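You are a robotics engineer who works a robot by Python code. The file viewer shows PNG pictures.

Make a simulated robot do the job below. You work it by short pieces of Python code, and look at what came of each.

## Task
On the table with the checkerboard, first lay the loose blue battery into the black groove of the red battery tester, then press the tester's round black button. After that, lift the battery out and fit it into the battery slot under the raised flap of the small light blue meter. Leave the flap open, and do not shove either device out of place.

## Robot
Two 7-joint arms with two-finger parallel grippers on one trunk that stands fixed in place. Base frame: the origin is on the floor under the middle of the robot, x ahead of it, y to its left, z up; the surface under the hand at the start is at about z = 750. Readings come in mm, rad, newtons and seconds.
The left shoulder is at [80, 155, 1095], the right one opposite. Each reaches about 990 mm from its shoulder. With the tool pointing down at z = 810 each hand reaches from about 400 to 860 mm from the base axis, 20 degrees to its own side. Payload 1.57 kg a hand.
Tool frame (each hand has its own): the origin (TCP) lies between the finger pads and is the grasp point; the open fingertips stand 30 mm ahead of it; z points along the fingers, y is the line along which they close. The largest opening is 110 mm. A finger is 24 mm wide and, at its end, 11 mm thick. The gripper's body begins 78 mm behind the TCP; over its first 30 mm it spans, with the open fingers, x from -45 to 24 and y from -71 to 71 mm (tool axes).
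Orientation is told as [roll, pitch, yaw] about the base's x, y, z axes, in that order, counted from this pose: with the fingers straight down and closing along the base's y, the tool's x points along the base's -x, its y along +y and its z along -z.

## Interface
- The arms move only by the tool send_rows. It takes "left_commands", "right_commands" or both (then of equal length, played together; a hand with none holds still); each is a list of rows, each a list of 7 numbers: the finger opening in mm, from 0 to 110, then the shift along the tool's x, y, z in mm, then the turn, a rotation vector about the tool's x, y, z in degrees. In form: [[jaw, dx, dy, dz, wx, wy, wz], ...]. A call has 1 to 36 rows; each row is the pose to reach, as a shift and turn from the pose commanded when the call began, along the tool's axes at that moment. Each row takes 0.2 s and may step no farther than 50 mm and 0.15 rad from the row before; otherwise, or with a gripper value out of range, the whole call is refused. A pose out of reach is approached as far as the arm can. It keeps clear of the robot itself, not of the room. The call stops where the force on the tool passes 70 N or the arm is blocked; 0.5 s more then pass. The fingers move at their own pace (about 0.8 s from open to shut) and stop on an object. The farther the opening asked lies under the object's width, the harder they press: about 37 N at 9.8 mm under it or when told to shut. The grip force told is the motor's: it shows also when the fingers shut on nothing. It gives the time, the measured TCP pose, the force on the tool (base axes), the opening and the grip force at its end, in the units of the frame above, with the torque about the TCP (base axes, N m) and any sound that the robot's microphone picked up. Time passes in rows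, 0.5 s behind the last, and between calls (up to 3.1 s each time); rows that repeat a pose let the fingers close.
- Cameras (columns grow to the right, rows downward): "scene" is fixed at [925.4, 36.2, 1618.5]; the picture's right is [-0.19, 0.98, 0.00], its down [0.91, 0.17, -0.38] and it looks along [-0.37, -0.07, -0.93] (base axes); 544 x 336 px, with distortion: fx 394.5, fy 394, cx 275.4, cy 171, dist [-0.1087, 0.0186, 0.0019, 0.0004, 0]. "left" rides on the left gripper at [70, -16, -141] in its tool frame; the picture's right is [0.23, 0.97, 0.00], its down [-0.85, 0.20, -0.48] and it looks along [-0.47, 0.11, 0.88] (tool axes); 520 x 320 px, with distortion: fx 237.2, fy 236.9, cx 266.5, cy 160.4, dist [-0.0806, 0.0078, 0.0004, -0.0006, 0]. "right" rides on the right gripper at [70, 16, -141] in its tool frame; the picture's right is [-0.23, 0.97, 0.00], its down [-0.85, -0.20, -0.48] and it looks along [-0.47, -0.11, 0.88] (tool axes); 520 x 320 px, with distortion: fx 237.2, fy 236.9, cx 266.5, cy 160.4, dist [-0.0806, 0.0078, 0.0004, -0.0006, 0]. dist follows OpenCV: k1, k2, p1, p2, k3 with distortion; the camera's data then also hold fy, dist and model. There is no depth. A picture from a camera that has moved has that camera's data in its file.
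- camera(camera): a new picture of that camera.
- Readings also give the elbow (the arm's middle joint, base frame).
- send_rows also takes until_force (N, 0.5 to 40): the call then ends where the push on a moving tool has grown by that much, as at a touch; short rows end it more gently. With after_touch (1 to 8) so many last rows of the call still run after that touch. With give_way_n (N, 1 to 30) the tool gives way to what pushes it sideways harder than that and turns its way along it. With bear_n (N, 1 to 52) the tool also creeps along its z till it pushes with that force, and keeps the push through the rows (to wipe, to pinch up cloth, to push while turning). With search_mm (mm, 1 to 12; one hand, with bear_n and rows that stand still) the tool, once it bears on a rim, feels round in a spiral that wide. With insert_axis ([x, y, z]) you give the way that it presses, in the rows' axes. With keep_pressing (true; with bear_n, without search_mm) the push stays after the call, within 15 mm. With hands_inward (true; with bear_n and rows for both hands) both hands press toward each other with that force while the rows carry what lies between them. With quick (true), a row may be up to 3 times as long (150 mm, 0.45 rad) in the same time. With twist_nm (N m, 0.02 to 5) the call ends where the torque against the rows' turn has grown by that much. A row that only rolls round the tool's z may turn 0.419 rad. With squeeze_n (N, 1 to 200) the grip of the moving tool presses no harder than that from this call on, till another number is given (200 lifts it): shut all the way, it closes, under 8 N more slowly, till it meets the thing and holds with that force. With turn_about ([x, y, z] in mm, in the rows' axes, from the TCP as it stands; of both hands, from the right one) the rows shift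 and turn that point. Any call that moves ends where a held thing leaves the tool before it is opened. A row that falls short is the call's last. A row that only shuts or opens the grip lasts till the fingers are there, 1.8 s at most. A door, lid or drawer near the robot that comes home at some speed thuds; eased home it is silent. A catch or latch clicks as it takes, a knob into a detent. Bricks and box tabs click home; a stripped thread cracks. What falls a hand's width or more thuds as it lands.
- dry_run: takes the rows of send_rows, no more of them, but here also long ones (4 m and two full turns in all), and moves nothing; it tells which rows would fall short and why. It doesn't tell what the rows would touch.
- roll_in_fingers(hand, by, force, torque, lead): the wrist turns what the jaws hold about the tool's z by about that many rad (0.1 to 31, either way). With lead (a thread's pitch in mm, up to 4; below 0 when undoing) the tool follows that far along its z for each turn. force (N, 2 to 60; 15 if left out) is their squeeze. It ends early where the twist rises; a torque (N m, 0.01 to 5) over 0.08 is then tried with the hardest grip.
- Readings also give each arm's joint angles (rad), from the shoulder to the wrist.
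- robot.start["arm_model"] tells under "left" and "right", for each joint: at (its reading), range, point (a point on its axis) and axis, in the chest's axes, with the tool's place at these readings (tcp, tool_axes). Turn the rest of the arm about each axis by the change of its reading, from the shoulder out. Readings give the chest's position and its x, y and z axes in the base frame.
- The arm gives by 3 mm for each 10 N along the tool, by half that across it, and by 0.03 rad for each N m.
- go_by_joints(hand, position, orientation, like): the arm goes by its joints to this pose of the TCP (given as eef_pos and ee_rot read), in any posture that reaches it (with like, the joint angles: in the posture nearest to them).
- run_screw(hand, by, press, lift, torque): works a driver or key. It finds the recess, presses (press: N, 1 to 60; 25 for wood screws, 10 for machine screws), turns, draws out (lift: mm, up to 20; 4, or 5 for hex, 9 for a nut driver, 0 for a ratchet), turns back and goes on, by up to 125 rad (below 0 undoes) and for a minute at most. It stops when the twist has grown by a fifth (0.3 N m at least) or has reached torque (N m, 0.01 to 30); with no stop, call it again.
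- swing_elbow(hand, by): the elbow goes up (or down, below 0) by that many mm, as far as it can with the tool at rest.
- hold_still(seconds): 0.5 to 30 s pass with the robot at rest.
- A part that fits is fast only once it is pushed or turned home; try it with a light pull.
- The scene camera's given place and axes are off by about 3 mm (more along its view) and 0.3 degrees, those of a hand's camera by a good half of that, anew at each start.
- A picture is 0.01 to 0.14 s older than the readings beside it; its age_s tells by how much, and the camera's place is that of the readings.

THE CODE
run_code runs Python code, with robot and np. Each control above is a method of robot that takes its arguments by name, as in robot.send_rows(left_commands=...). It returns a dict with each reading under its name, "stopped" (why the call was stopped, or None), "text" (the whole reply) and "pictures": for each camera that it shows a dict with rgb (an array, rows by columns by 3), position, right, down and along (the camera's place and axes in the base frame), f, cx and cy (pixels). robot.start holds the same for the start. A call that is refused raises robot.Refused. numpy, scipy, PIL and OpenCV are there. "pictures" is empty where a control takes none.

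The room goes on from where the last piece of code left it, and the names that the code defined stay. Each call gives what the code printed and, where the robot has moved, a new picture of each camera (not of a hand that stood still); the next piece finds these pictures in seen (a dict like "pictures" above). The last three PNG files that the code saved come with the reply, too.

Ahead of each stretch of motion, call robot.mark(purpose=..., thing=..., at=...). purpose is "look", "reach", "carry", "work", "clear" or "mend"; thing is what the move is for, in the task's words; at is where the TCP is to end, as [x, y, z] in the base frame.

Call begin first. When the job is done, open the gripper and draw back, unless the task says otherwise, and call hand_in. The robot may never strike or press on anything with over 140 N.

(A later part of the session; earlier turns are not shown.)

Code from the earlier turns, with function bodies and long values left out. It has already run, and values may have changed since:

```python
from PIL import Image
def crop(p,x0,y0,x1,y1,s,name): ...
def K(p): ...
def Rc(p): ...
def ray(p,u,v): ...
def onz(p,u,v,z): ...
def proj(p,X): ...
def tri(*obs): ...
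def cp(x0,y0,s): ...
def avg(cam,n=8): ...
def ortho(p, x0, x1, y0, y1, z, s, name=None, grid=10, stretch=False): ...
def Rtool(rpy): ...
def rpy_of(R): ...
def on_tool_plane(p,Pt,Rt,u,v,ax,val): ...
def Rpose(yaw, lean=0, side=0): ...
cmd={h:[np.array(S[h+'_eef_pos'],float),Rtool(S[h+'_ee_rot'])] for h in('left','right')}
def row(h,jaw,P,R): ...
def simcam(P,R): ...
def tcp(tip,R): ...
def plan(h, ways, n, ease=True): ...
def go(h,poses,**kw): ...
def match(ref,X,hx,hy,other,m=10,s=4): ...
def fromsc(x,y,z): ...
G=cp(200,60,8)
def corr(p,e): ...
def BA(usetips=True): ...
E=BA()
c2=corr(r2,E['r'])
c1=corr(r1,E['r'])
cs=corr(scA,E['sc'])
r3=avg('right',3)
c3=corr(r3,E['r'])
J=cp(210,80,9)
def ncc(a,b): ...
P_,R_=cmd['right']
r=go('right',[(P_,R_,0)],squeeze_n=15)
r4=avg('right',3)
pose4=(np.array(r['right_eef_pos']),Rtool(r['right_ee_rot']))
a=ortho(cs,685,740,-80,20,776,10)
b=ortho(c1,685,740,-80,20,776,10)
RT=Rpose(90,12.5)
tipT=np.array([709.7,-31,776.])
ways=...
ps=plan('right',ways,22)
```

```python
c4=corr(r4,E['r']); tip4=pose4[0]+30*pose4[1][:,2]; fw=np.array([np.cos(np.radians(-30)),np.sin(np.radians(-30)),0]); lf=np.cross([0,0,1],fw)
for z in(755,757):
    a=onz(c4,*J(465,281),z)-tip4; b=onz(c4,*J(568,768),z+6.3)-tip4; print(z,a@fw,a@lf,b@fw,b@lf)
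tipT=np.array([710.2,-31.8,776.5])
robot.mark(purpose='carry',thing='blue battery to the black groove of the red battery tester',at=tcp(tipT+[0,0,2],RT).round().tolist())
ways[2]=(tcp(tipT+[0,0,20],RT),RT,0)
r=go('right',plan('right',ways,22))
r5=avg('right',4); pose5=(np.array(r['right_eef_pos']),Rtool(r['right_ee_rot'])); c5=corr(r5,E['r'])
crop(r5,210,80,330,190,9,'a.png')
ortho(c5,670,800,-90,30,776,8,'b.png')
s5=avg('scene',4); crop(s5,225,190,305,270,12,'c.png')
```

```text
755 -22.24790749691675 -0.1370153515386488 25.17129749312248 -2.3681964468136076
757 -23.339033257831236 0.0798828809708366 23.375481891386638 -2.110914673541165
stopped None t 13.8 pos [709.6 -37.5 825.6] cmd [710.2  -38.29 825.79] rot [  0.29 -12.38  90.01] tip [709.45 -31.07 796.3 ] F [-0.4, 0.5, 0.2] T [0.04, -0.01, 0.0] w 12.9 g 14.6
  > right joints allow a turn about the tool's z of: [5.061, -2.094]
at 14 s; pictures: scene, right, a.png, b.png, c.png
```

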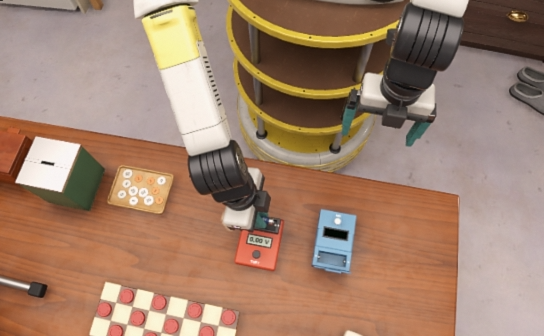

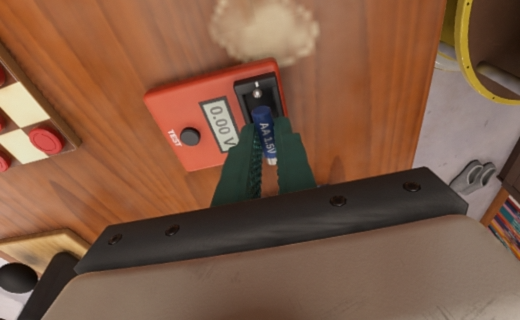

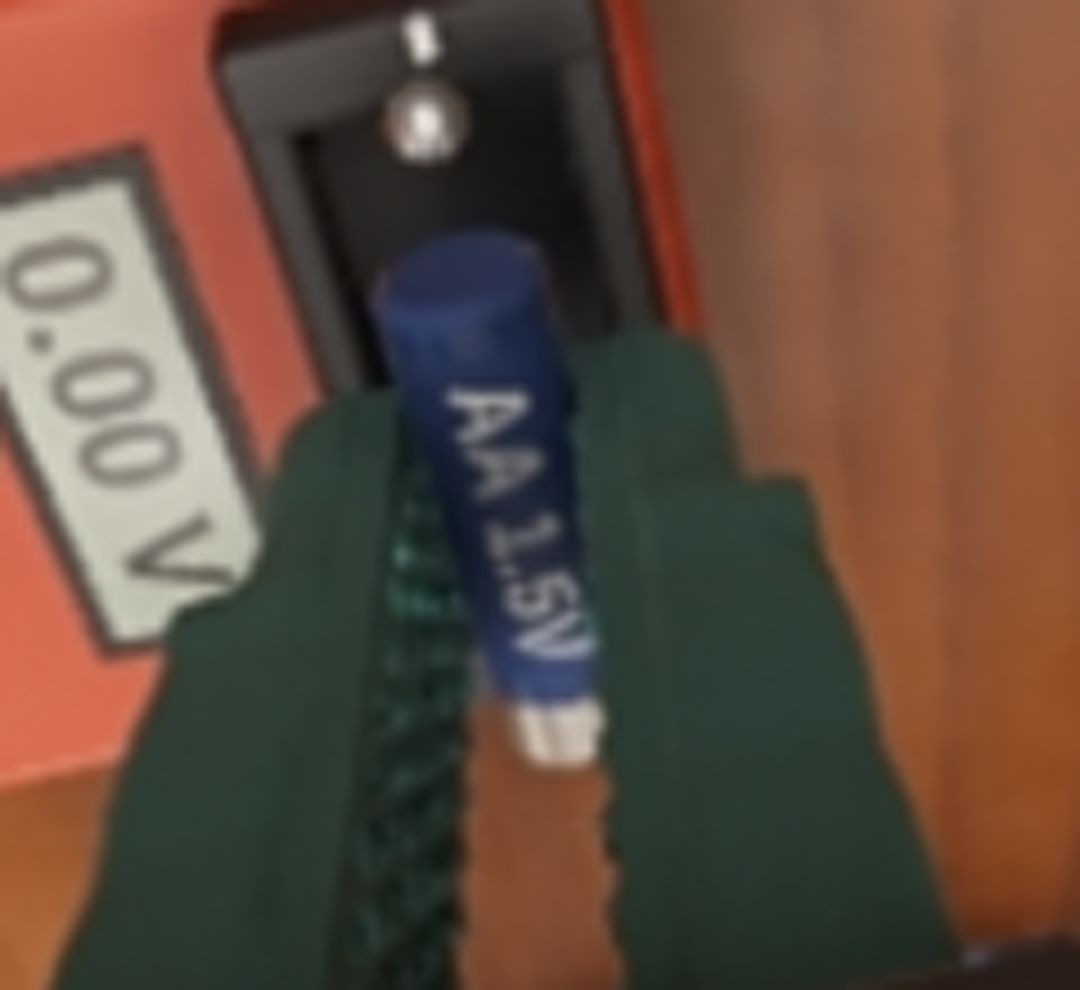

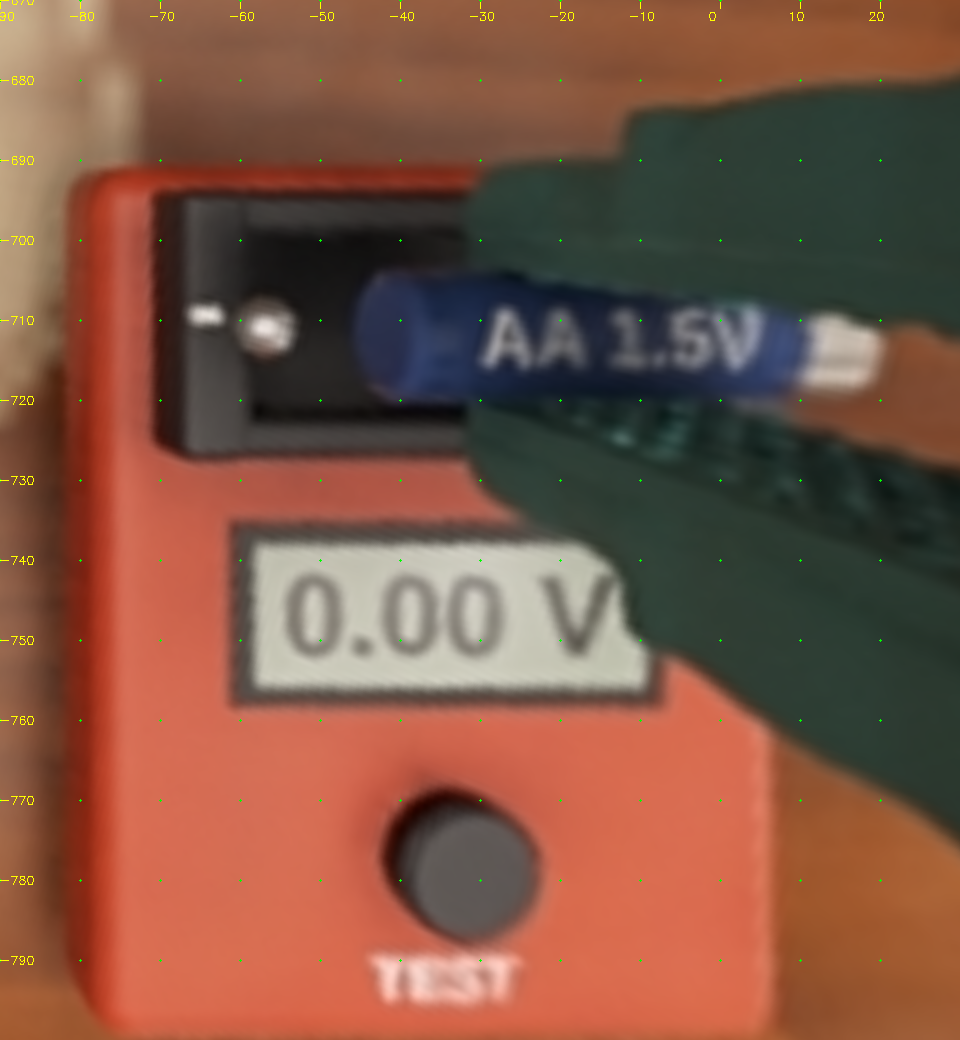

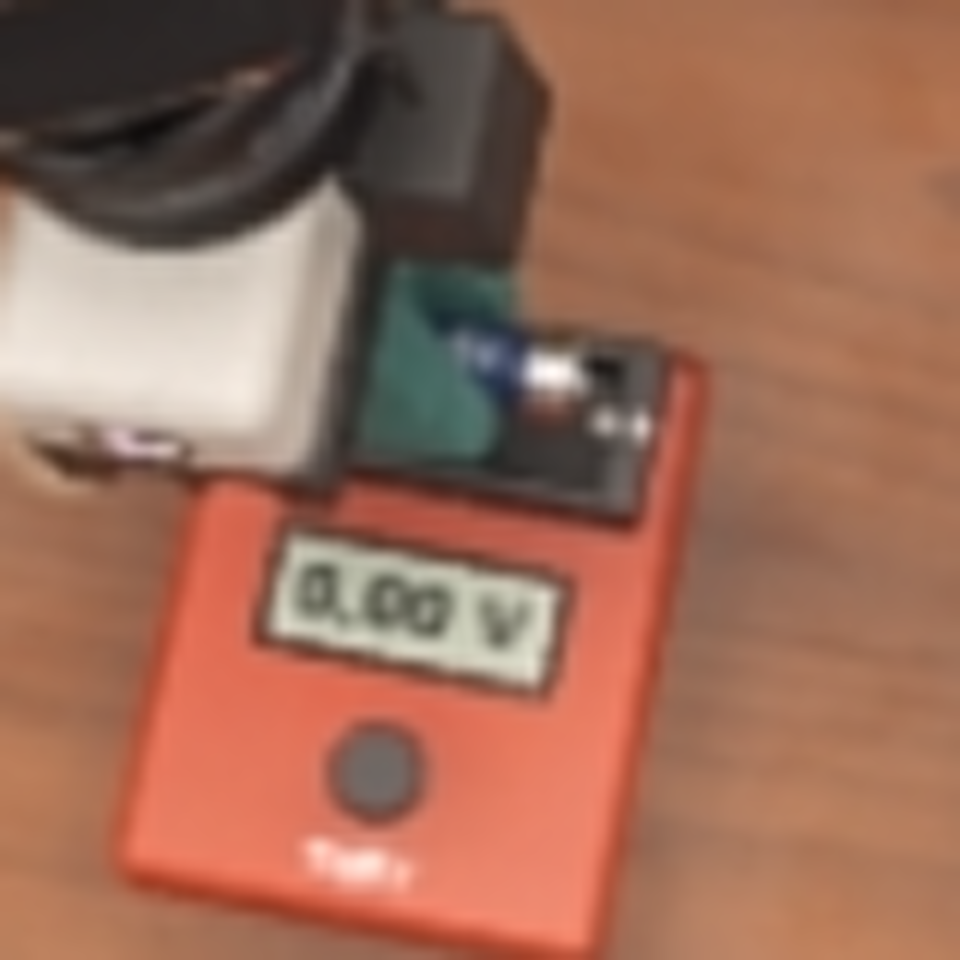

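```python
tipT=np.array([710.8,-31.7,775.5])
r=go('right',plan('right',[(tcp(tipT+[0,0,8],RT),RT,0)],3,ease=False)+[(tcp(tipT+[0,0,dz],RT),RT,0) for dz in(6.5,5,4,3,2,1,0)],until_force=3)
r6=avg('right',4); pose6=(np.array(r['right_eef_pos']),Rtool(r['right_ee_rot'])); c6=corr(r6,E['r'])
crop(r6,210,80,330,190,9,'a.png')
ortho(c6,670,760,-90,30,777,8,'b.png')
s6=avg('scene',4); crop(s6,225,190,305,270,12,'c.png')
```

```text
stopped stopped in row 8 (right hand): the force on the tool changed by as much as was asked; the commanded pose now lies on the row's line, as far along as the tool got t 15.9 pos [710.9 -38.  808.9] cmd [710.9 -38.  808.9] rot [  0.29 -12.38  90.01] tip [710.75 -31.57 779.6 ] F [-0.8, 0.1, 0.4] T [0.04, -0.01, 0.01] w 12.9 g 14.4
  > right joints allow a turn about the tool's z of: [5.061, -2.094]
  > stopped in row 8 (right hand): the force on the tool changed by as much as was asked; the commanded pose now lies on the row's line, as far along as the tool got
at 16 s; pictures: scene, right, a.png, b.png, c.png
```

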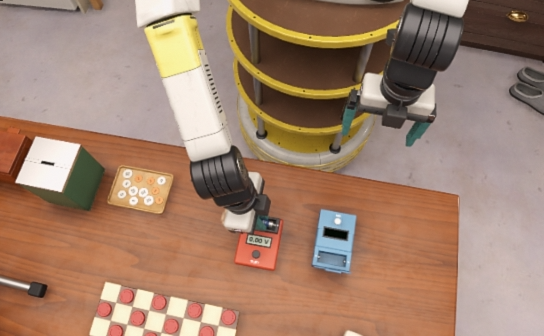

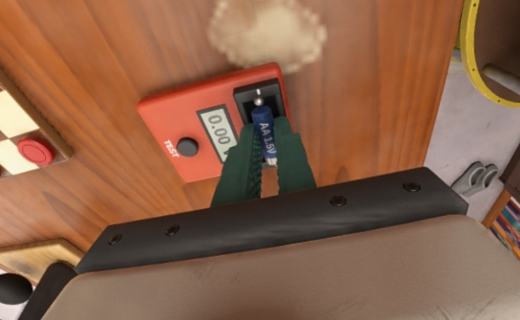

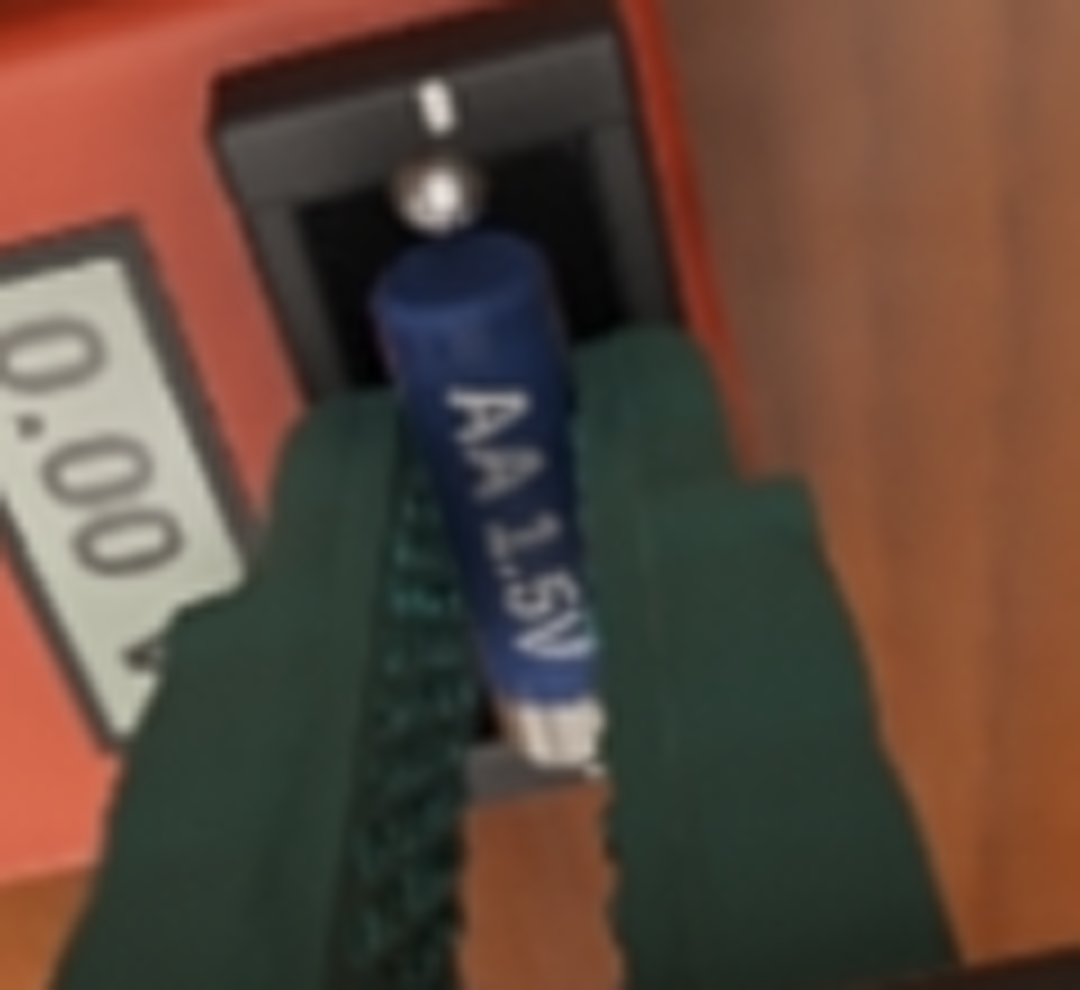

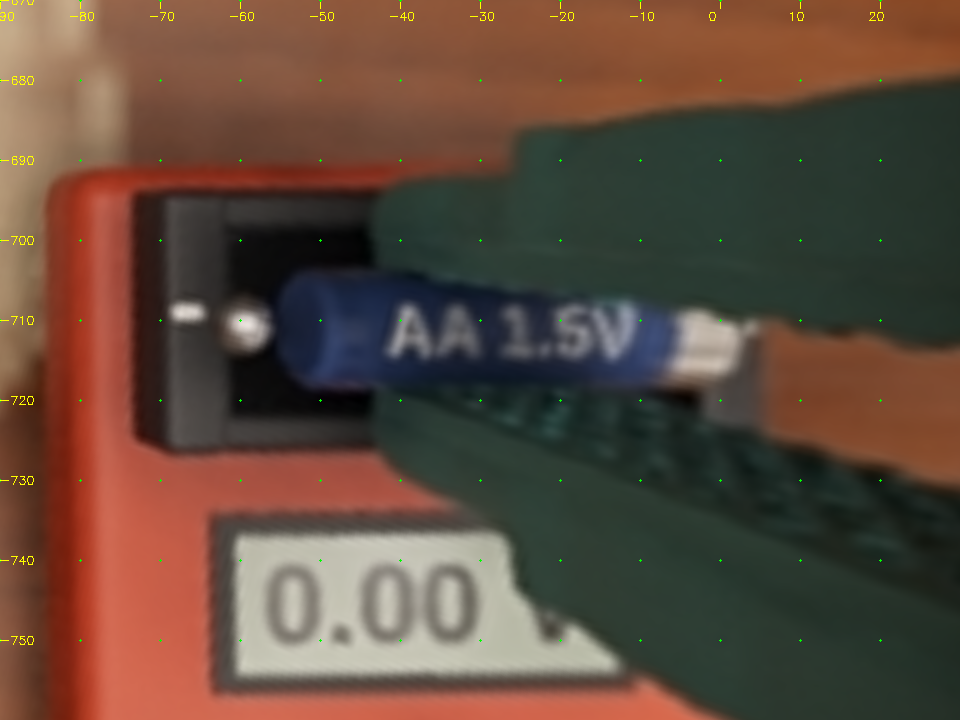

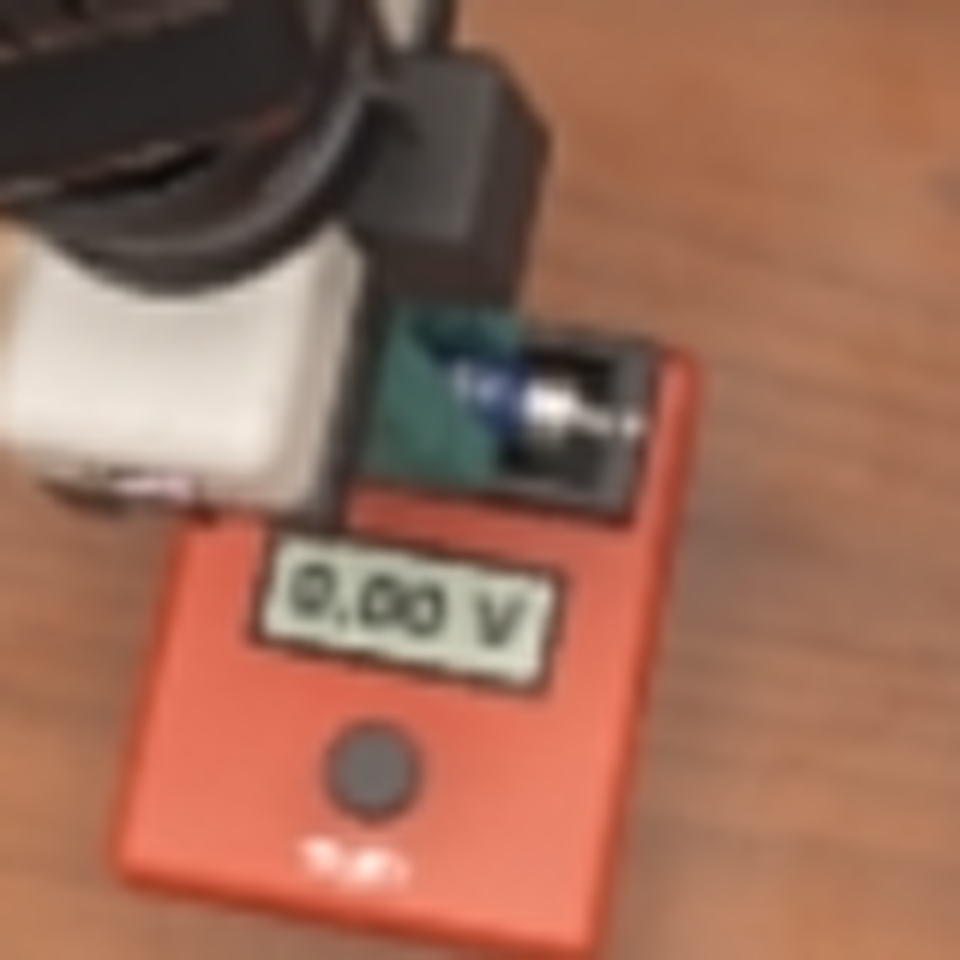

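```python
s6=avg('scene',10); cs6=corr(s6,E['sc'])
a=ortho(cs,690,730,-80,20,778,12); b=ortho(cs6,690,730,-80,20,780,12); c=ortho(corr(s5,E['sc']),690,730,-80,20,799,12)
Image.fromarray(np.vstack([a,b,c])).save('a.png')
r6=avg('right',10); c6=corr(r6,E['r'])
g=(255*(r6['f32']/255)**.55).astype(np.uint8); crop(g,235,82,300,178,13,'b.png')
l6=avg('left',4); crop(l6,80,105,160,165,12,'c.png')
```

```text
at 16 s; pictures: a.png, b.png, c.png
```

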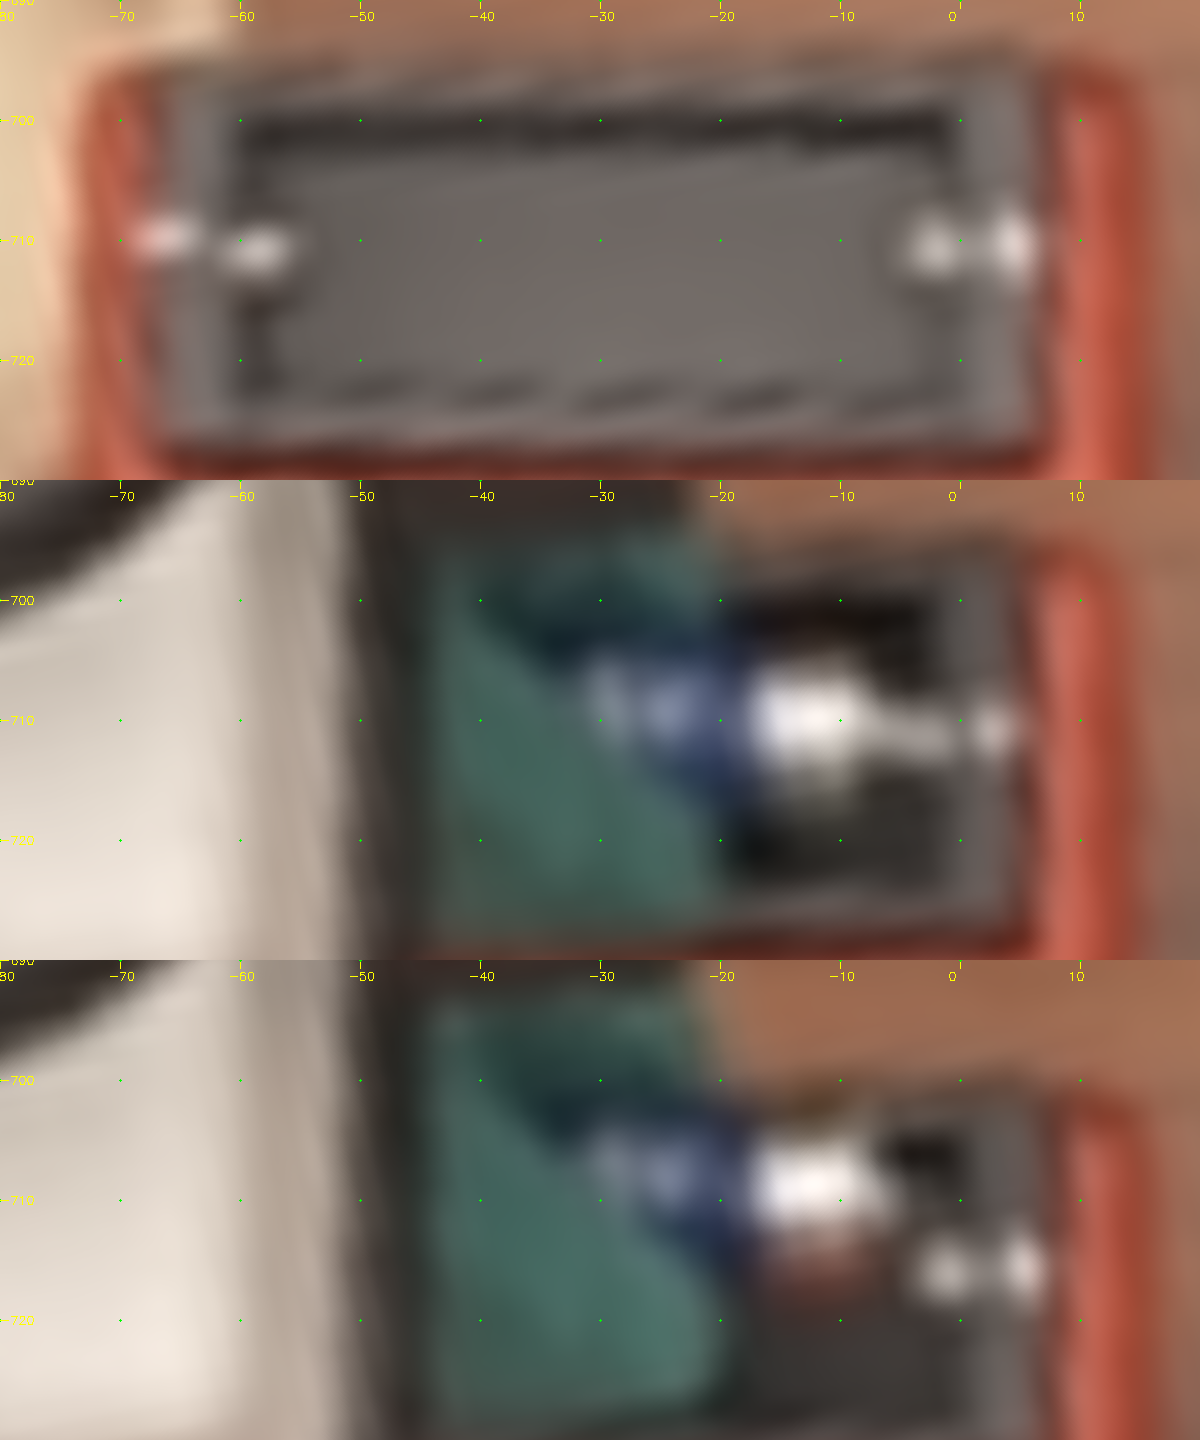

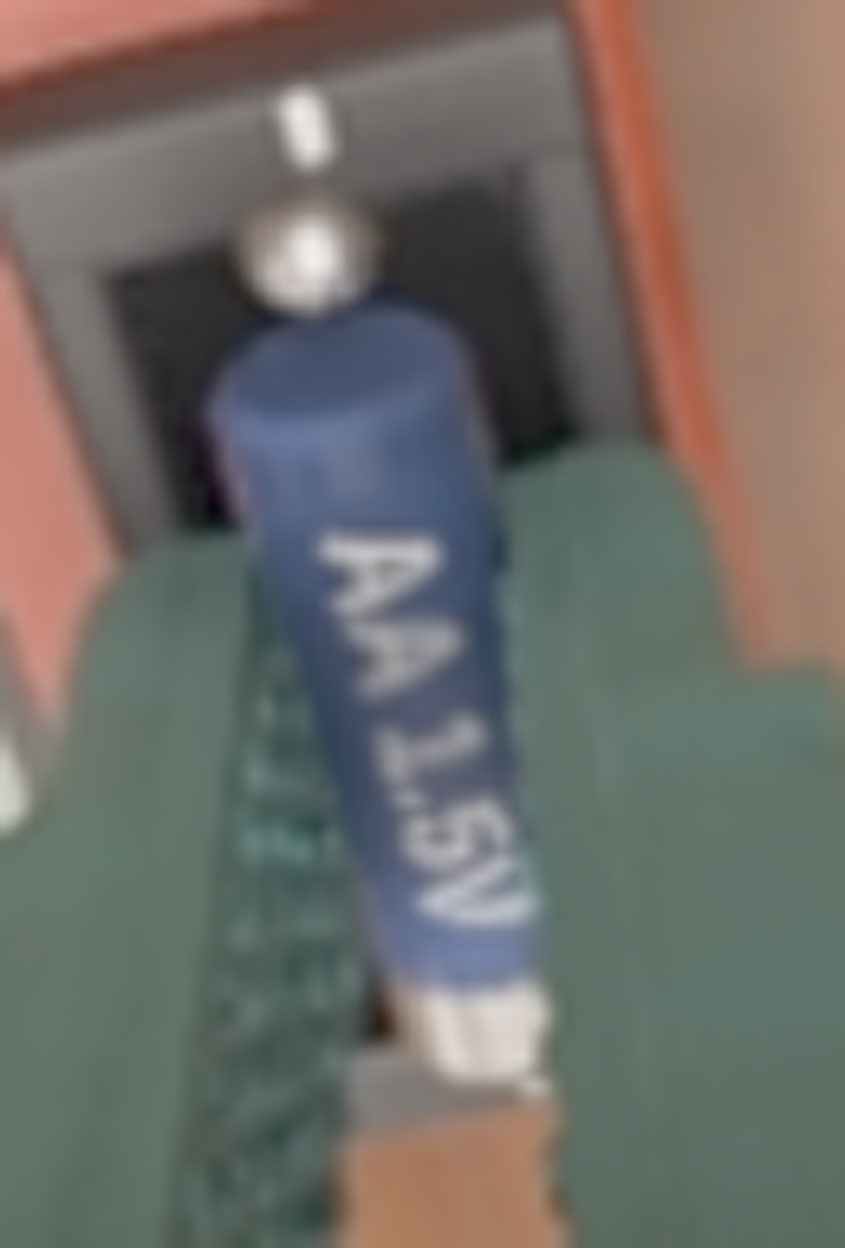

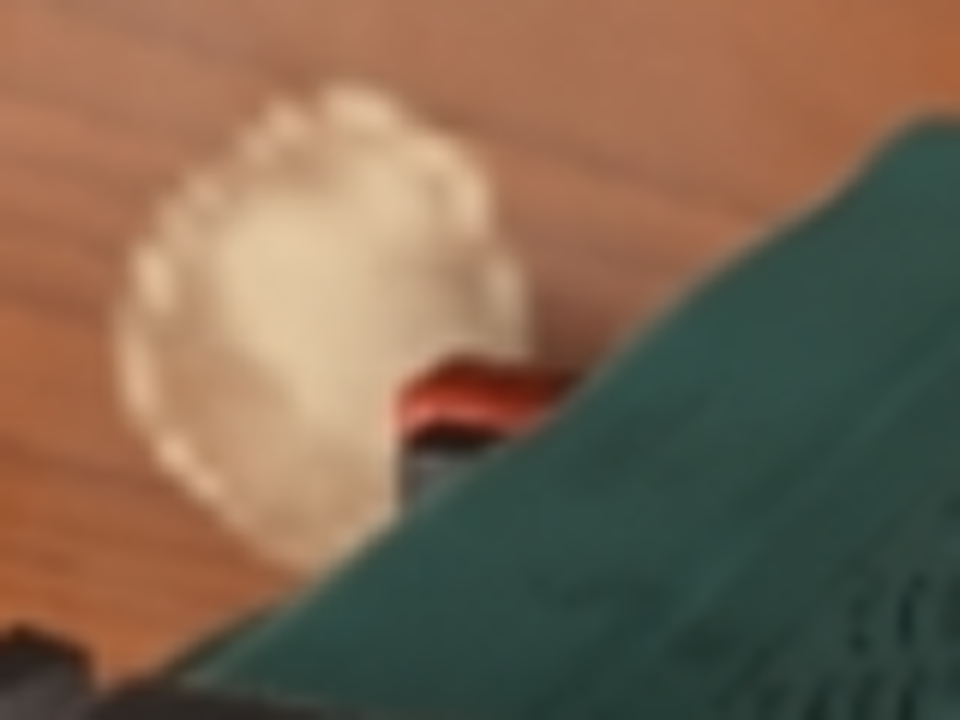

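```python
P_,R_=cmd['right']
robot.mark(purpose='clear',thing='blue battery in the groove of the tester',at=(P_+[0,0,25]).round().tolist())
r=go('right',[(P_,R_,19)])
r7=avg('right',6); pose7=(np.array(r['right_eef_pos']),Rtool(r['right_ee_rot'])); c7=corr(r7,E['r'])
s7=avg('scene',6); cs7=corr(s7,E['sc'])
ortho(cs7,690,730,-80,20,778,12,'a.png')
def gam(p,g=.55): return (255*(p['f32']/255)**g).astype(np.uint8)
crop(gam(r7),235,82,300,178,13,'b.png')
```

```text
stopped None t 16.7 pos [710.8 -38.3 809.2] cmd [710.9 -38.  808.9] rot [ -0.23 -12.49  90.13] tip [710.91 -31.81 779.91] F [-0.2, -0.3, 0.6] T [-0.02, 0.0, 0.03] w 18.9 g 0.1
  > right joints allow a turn about the tool's z of: [5.061, -2.094]
at 17 s; pictures: scene, right, a.png, b.png
```

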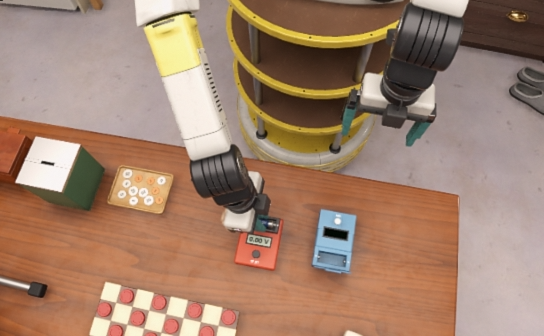

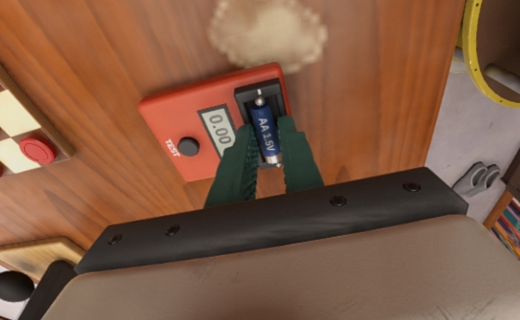

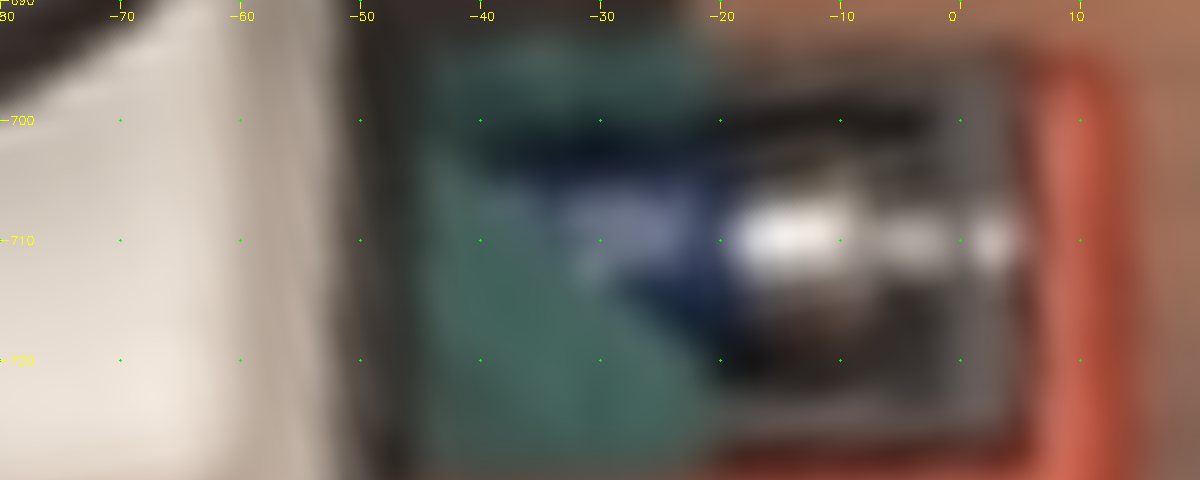

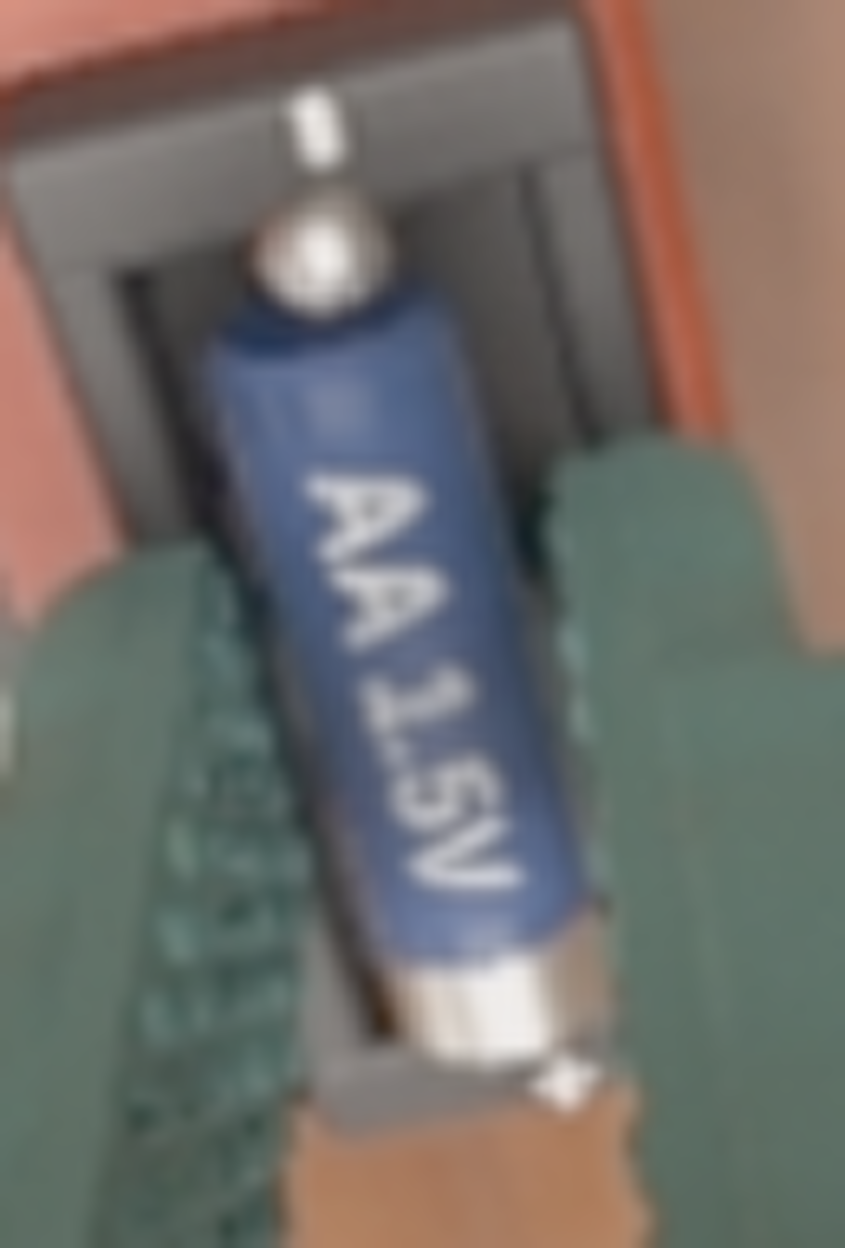

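```python
RV=Rpose(90,0)
robot.mark(purpose='reach',thing='plus end of the blue battery in the groove',at=tcp([710.6,-19,797],RV).round().tolist())
Ra=Rpose(90,7)
ps=plan('right',[(tcp([710.8,-31,796],Ra),Ra,19),(tcp([710.6,-19,798],RV),RV,0)],6)
r=go('right',ps)
r8=avg('right',6); c8=corr(r8,E['r'])
crop(gam(r8),235,62,300,158,13,'b.png')
ortho(c8,670,800,-90,30,777,8,'a.png')
```

```text
stopped None t 18.3 pos [711.8 -19.2 829.9] cmd [710.6 -19.  828. ] rot [-0.23 -0.11 90.07] tip [711.92 -19.14 799.9 ] F [-0.1, 0.4, -0.8] T [-0.02, -0.03, 0.0] w 0.2 g 8.7
  > right joints allow a turn about the tool's z of: [4.887, -2.269]
at 18 s; pictures: scene, right, b.png, a.png
```

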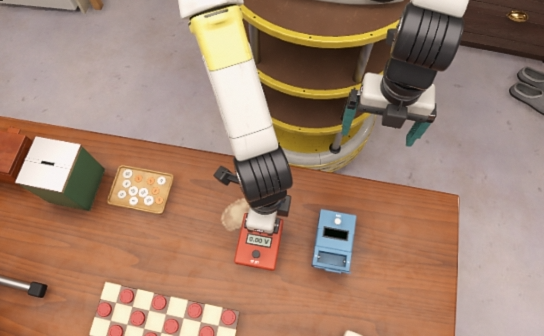

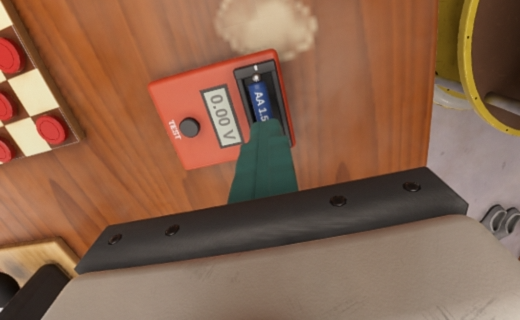

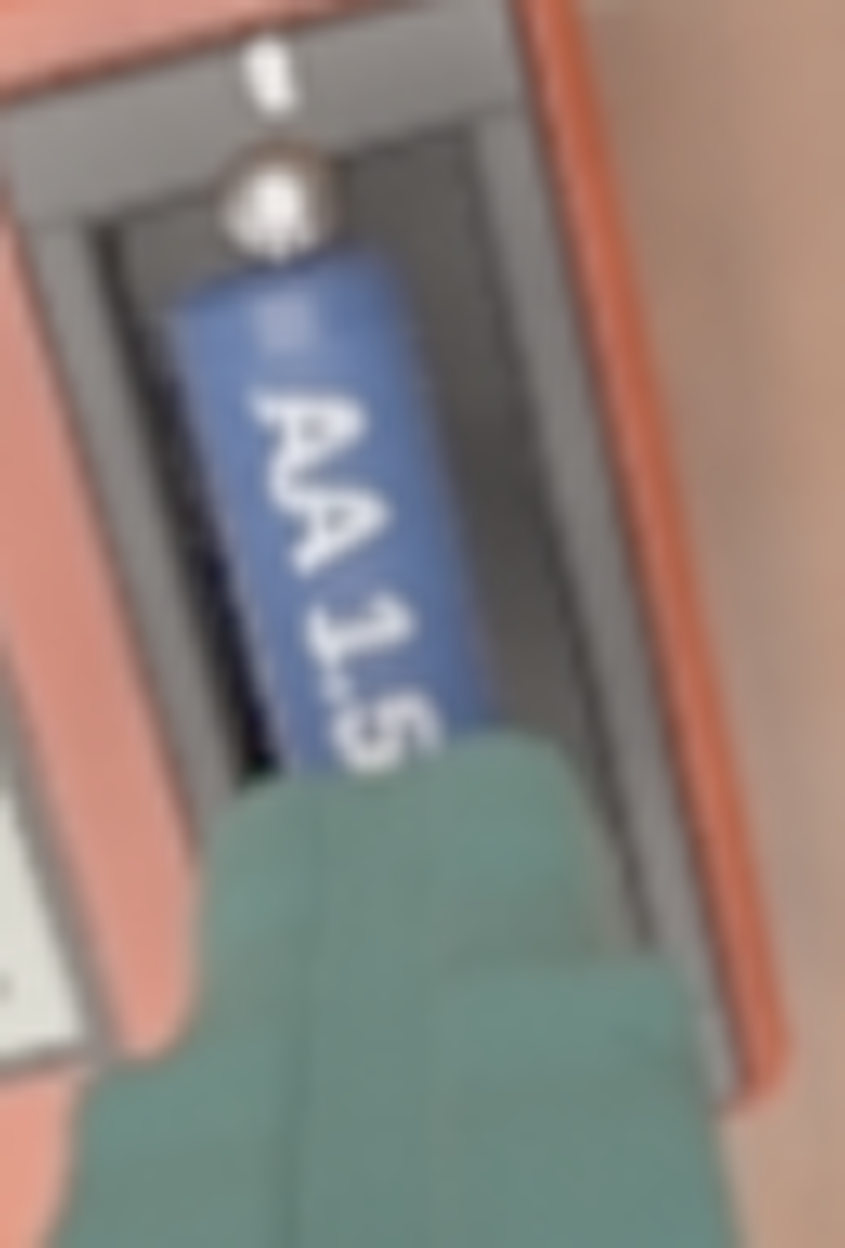

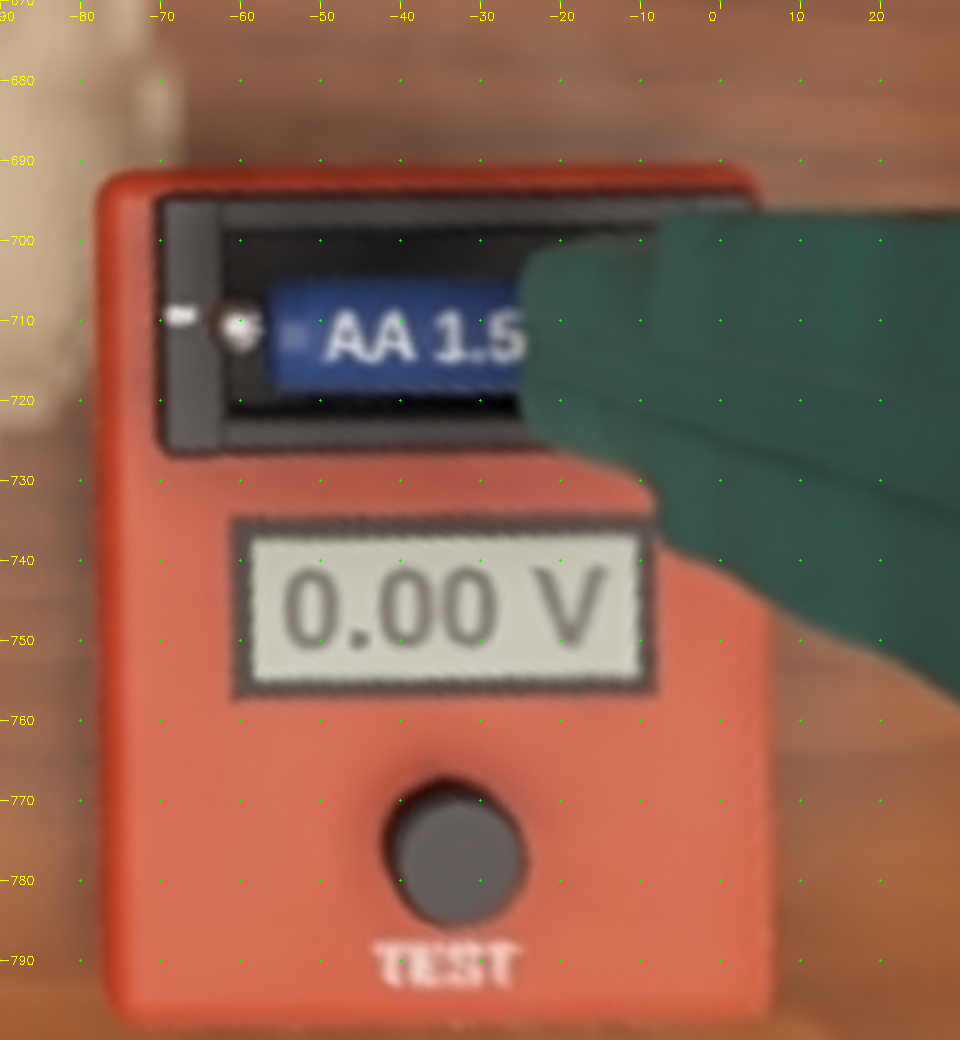

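```python
robot.mark(purpose='work',thing='press the blue battery home in the groove of the tester',at=[711,-19,815])
ps=[(tcp([710.8,-19-.05*(796-z),z],RV),RV,0) for z in(795,792.5,791,789.5,788,786.5,785,784,783,782,781,780,779)]
r=go('right',ps,until_force=10)
r9=avg('right',6); c9=corr(r9,E['r'])
crop(gam(r9),235,62,300,158,13,'b.png')
ortho(c9,670,800,-90,30,777,8,'a.png')
```

```text
stopped None t 21.0 pos [711.7 -18.8 813.5] cmd [710.8  -19.85 809.  ] rot [-0.34 -0.23 89.95] tip [711.88 -18.68 783.5 ] F [-1.8, 0.6, 8.6] T [0.02, 0.01, -0.06] w 0.2 g 8.7
  > right joints allow a turn about the tool's z of: [4.887, -2.269]
at 21 s; pictures: scene, right, b.png, a.png
```

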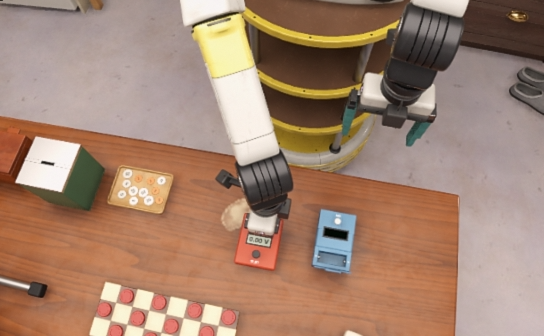

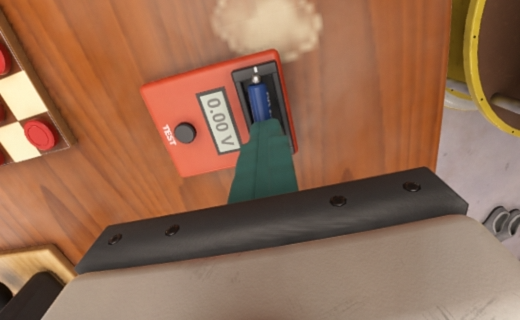

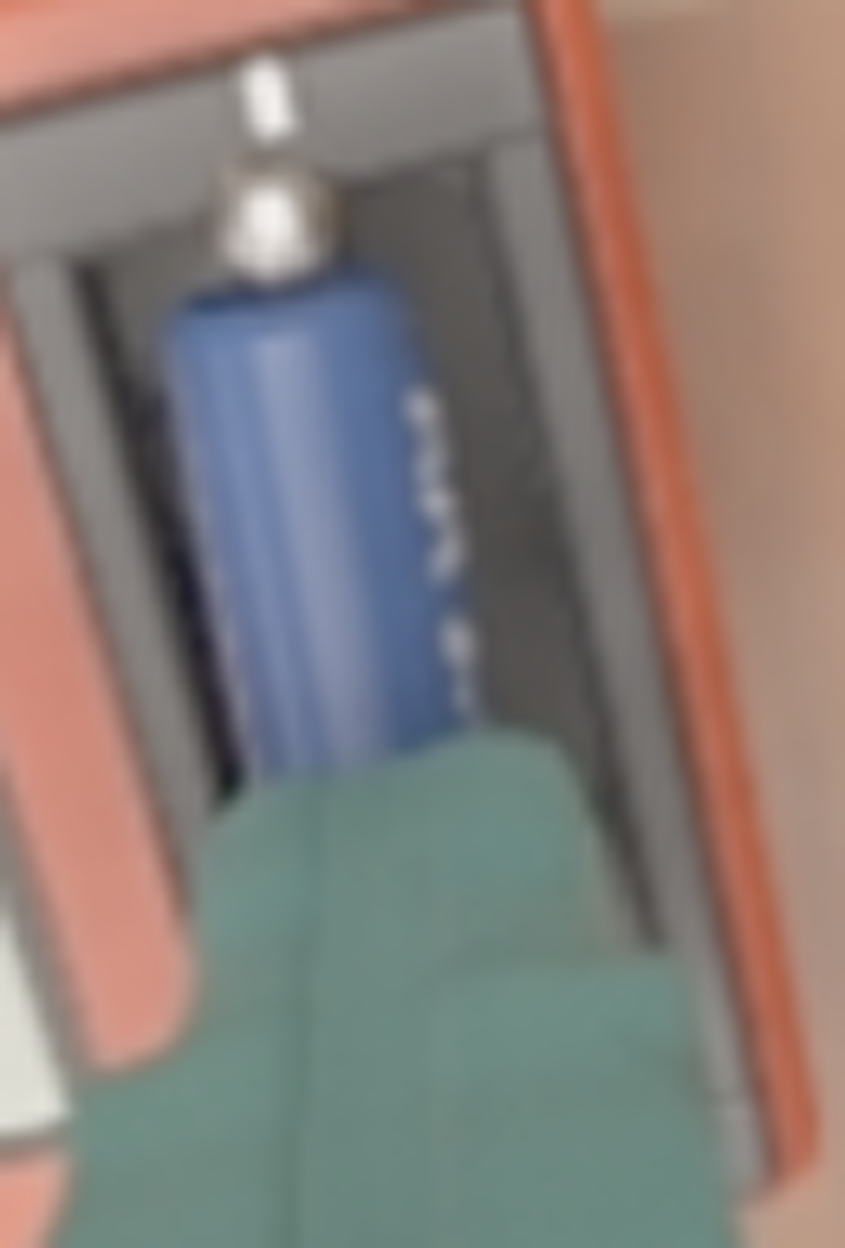

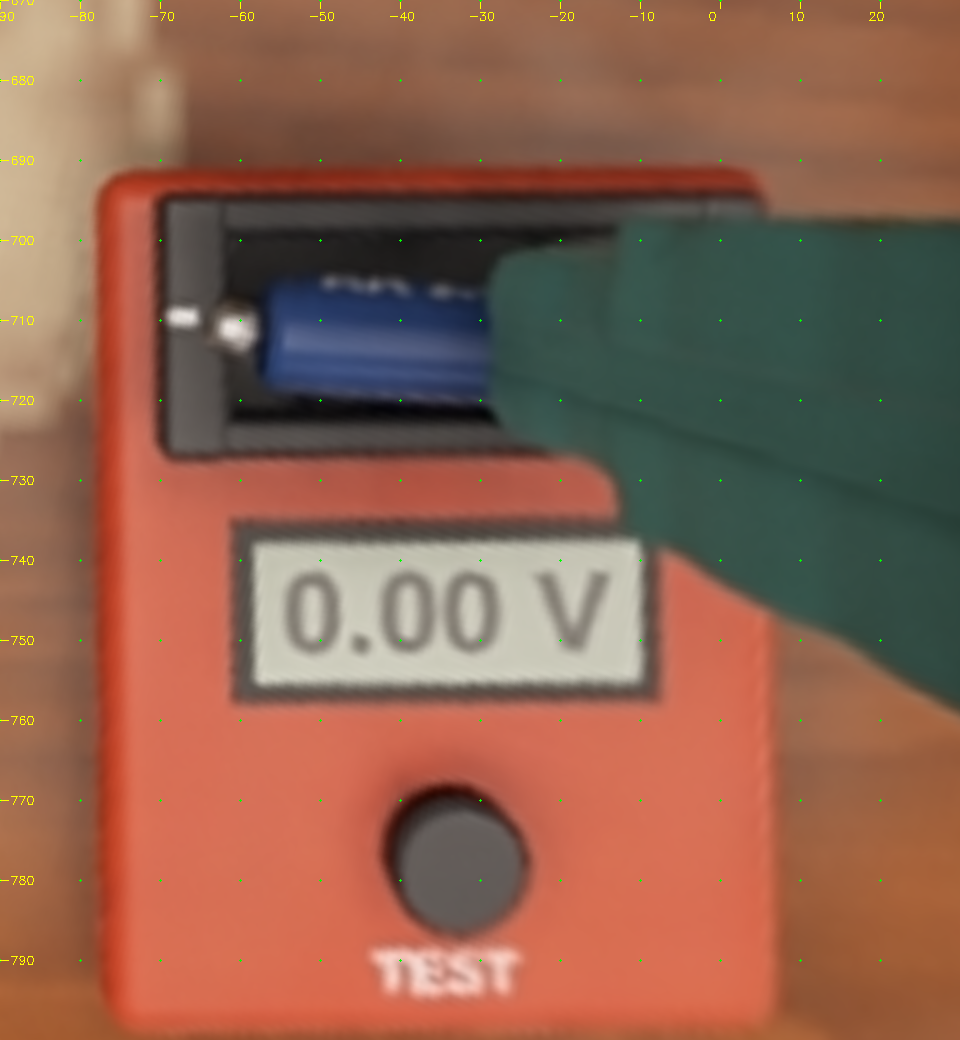

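```python
btn=np.array([778,-33.0,775.5])
robot.mark(purpose='reach',thing="tester's round black button",at=tcp(btn+[0,0,10],RV).round().tolist())
r=go('right',plan('right',[(tcp([713,-20,794],RV),RV,0),(tcp([745,-27,801],RV),RV,0),(tcp(btn+[0,0,12],RV),RV,0)],7))
r10=avg('right',6); c10=corr(r10,E['r'])
s10=avg('scene',6); cs10=corr(s10,E['sc'])
ortho(c10,680,800,-90,30,777,9,'a.png',stretch=(0,200))
ortho(cs10,690,730,-80,20,778,12,'b.png')
```

```text
stopped None t 23.0 pos [778.8 -33.4 817.4] cmd [778.  -33.  817.5] rot [-0.23 -0.23 90.07] tip [778.92 -33.28 787.4 ] F [-0.5, -1.0, -1.0] T [0.0, 0.01, 0.04] w 0.2 g 8.3
  > right joints allow a turn about the tool's z of: [4.538, -1.92]
at 23 s; pictures: scene, right, a.png, b.png
```

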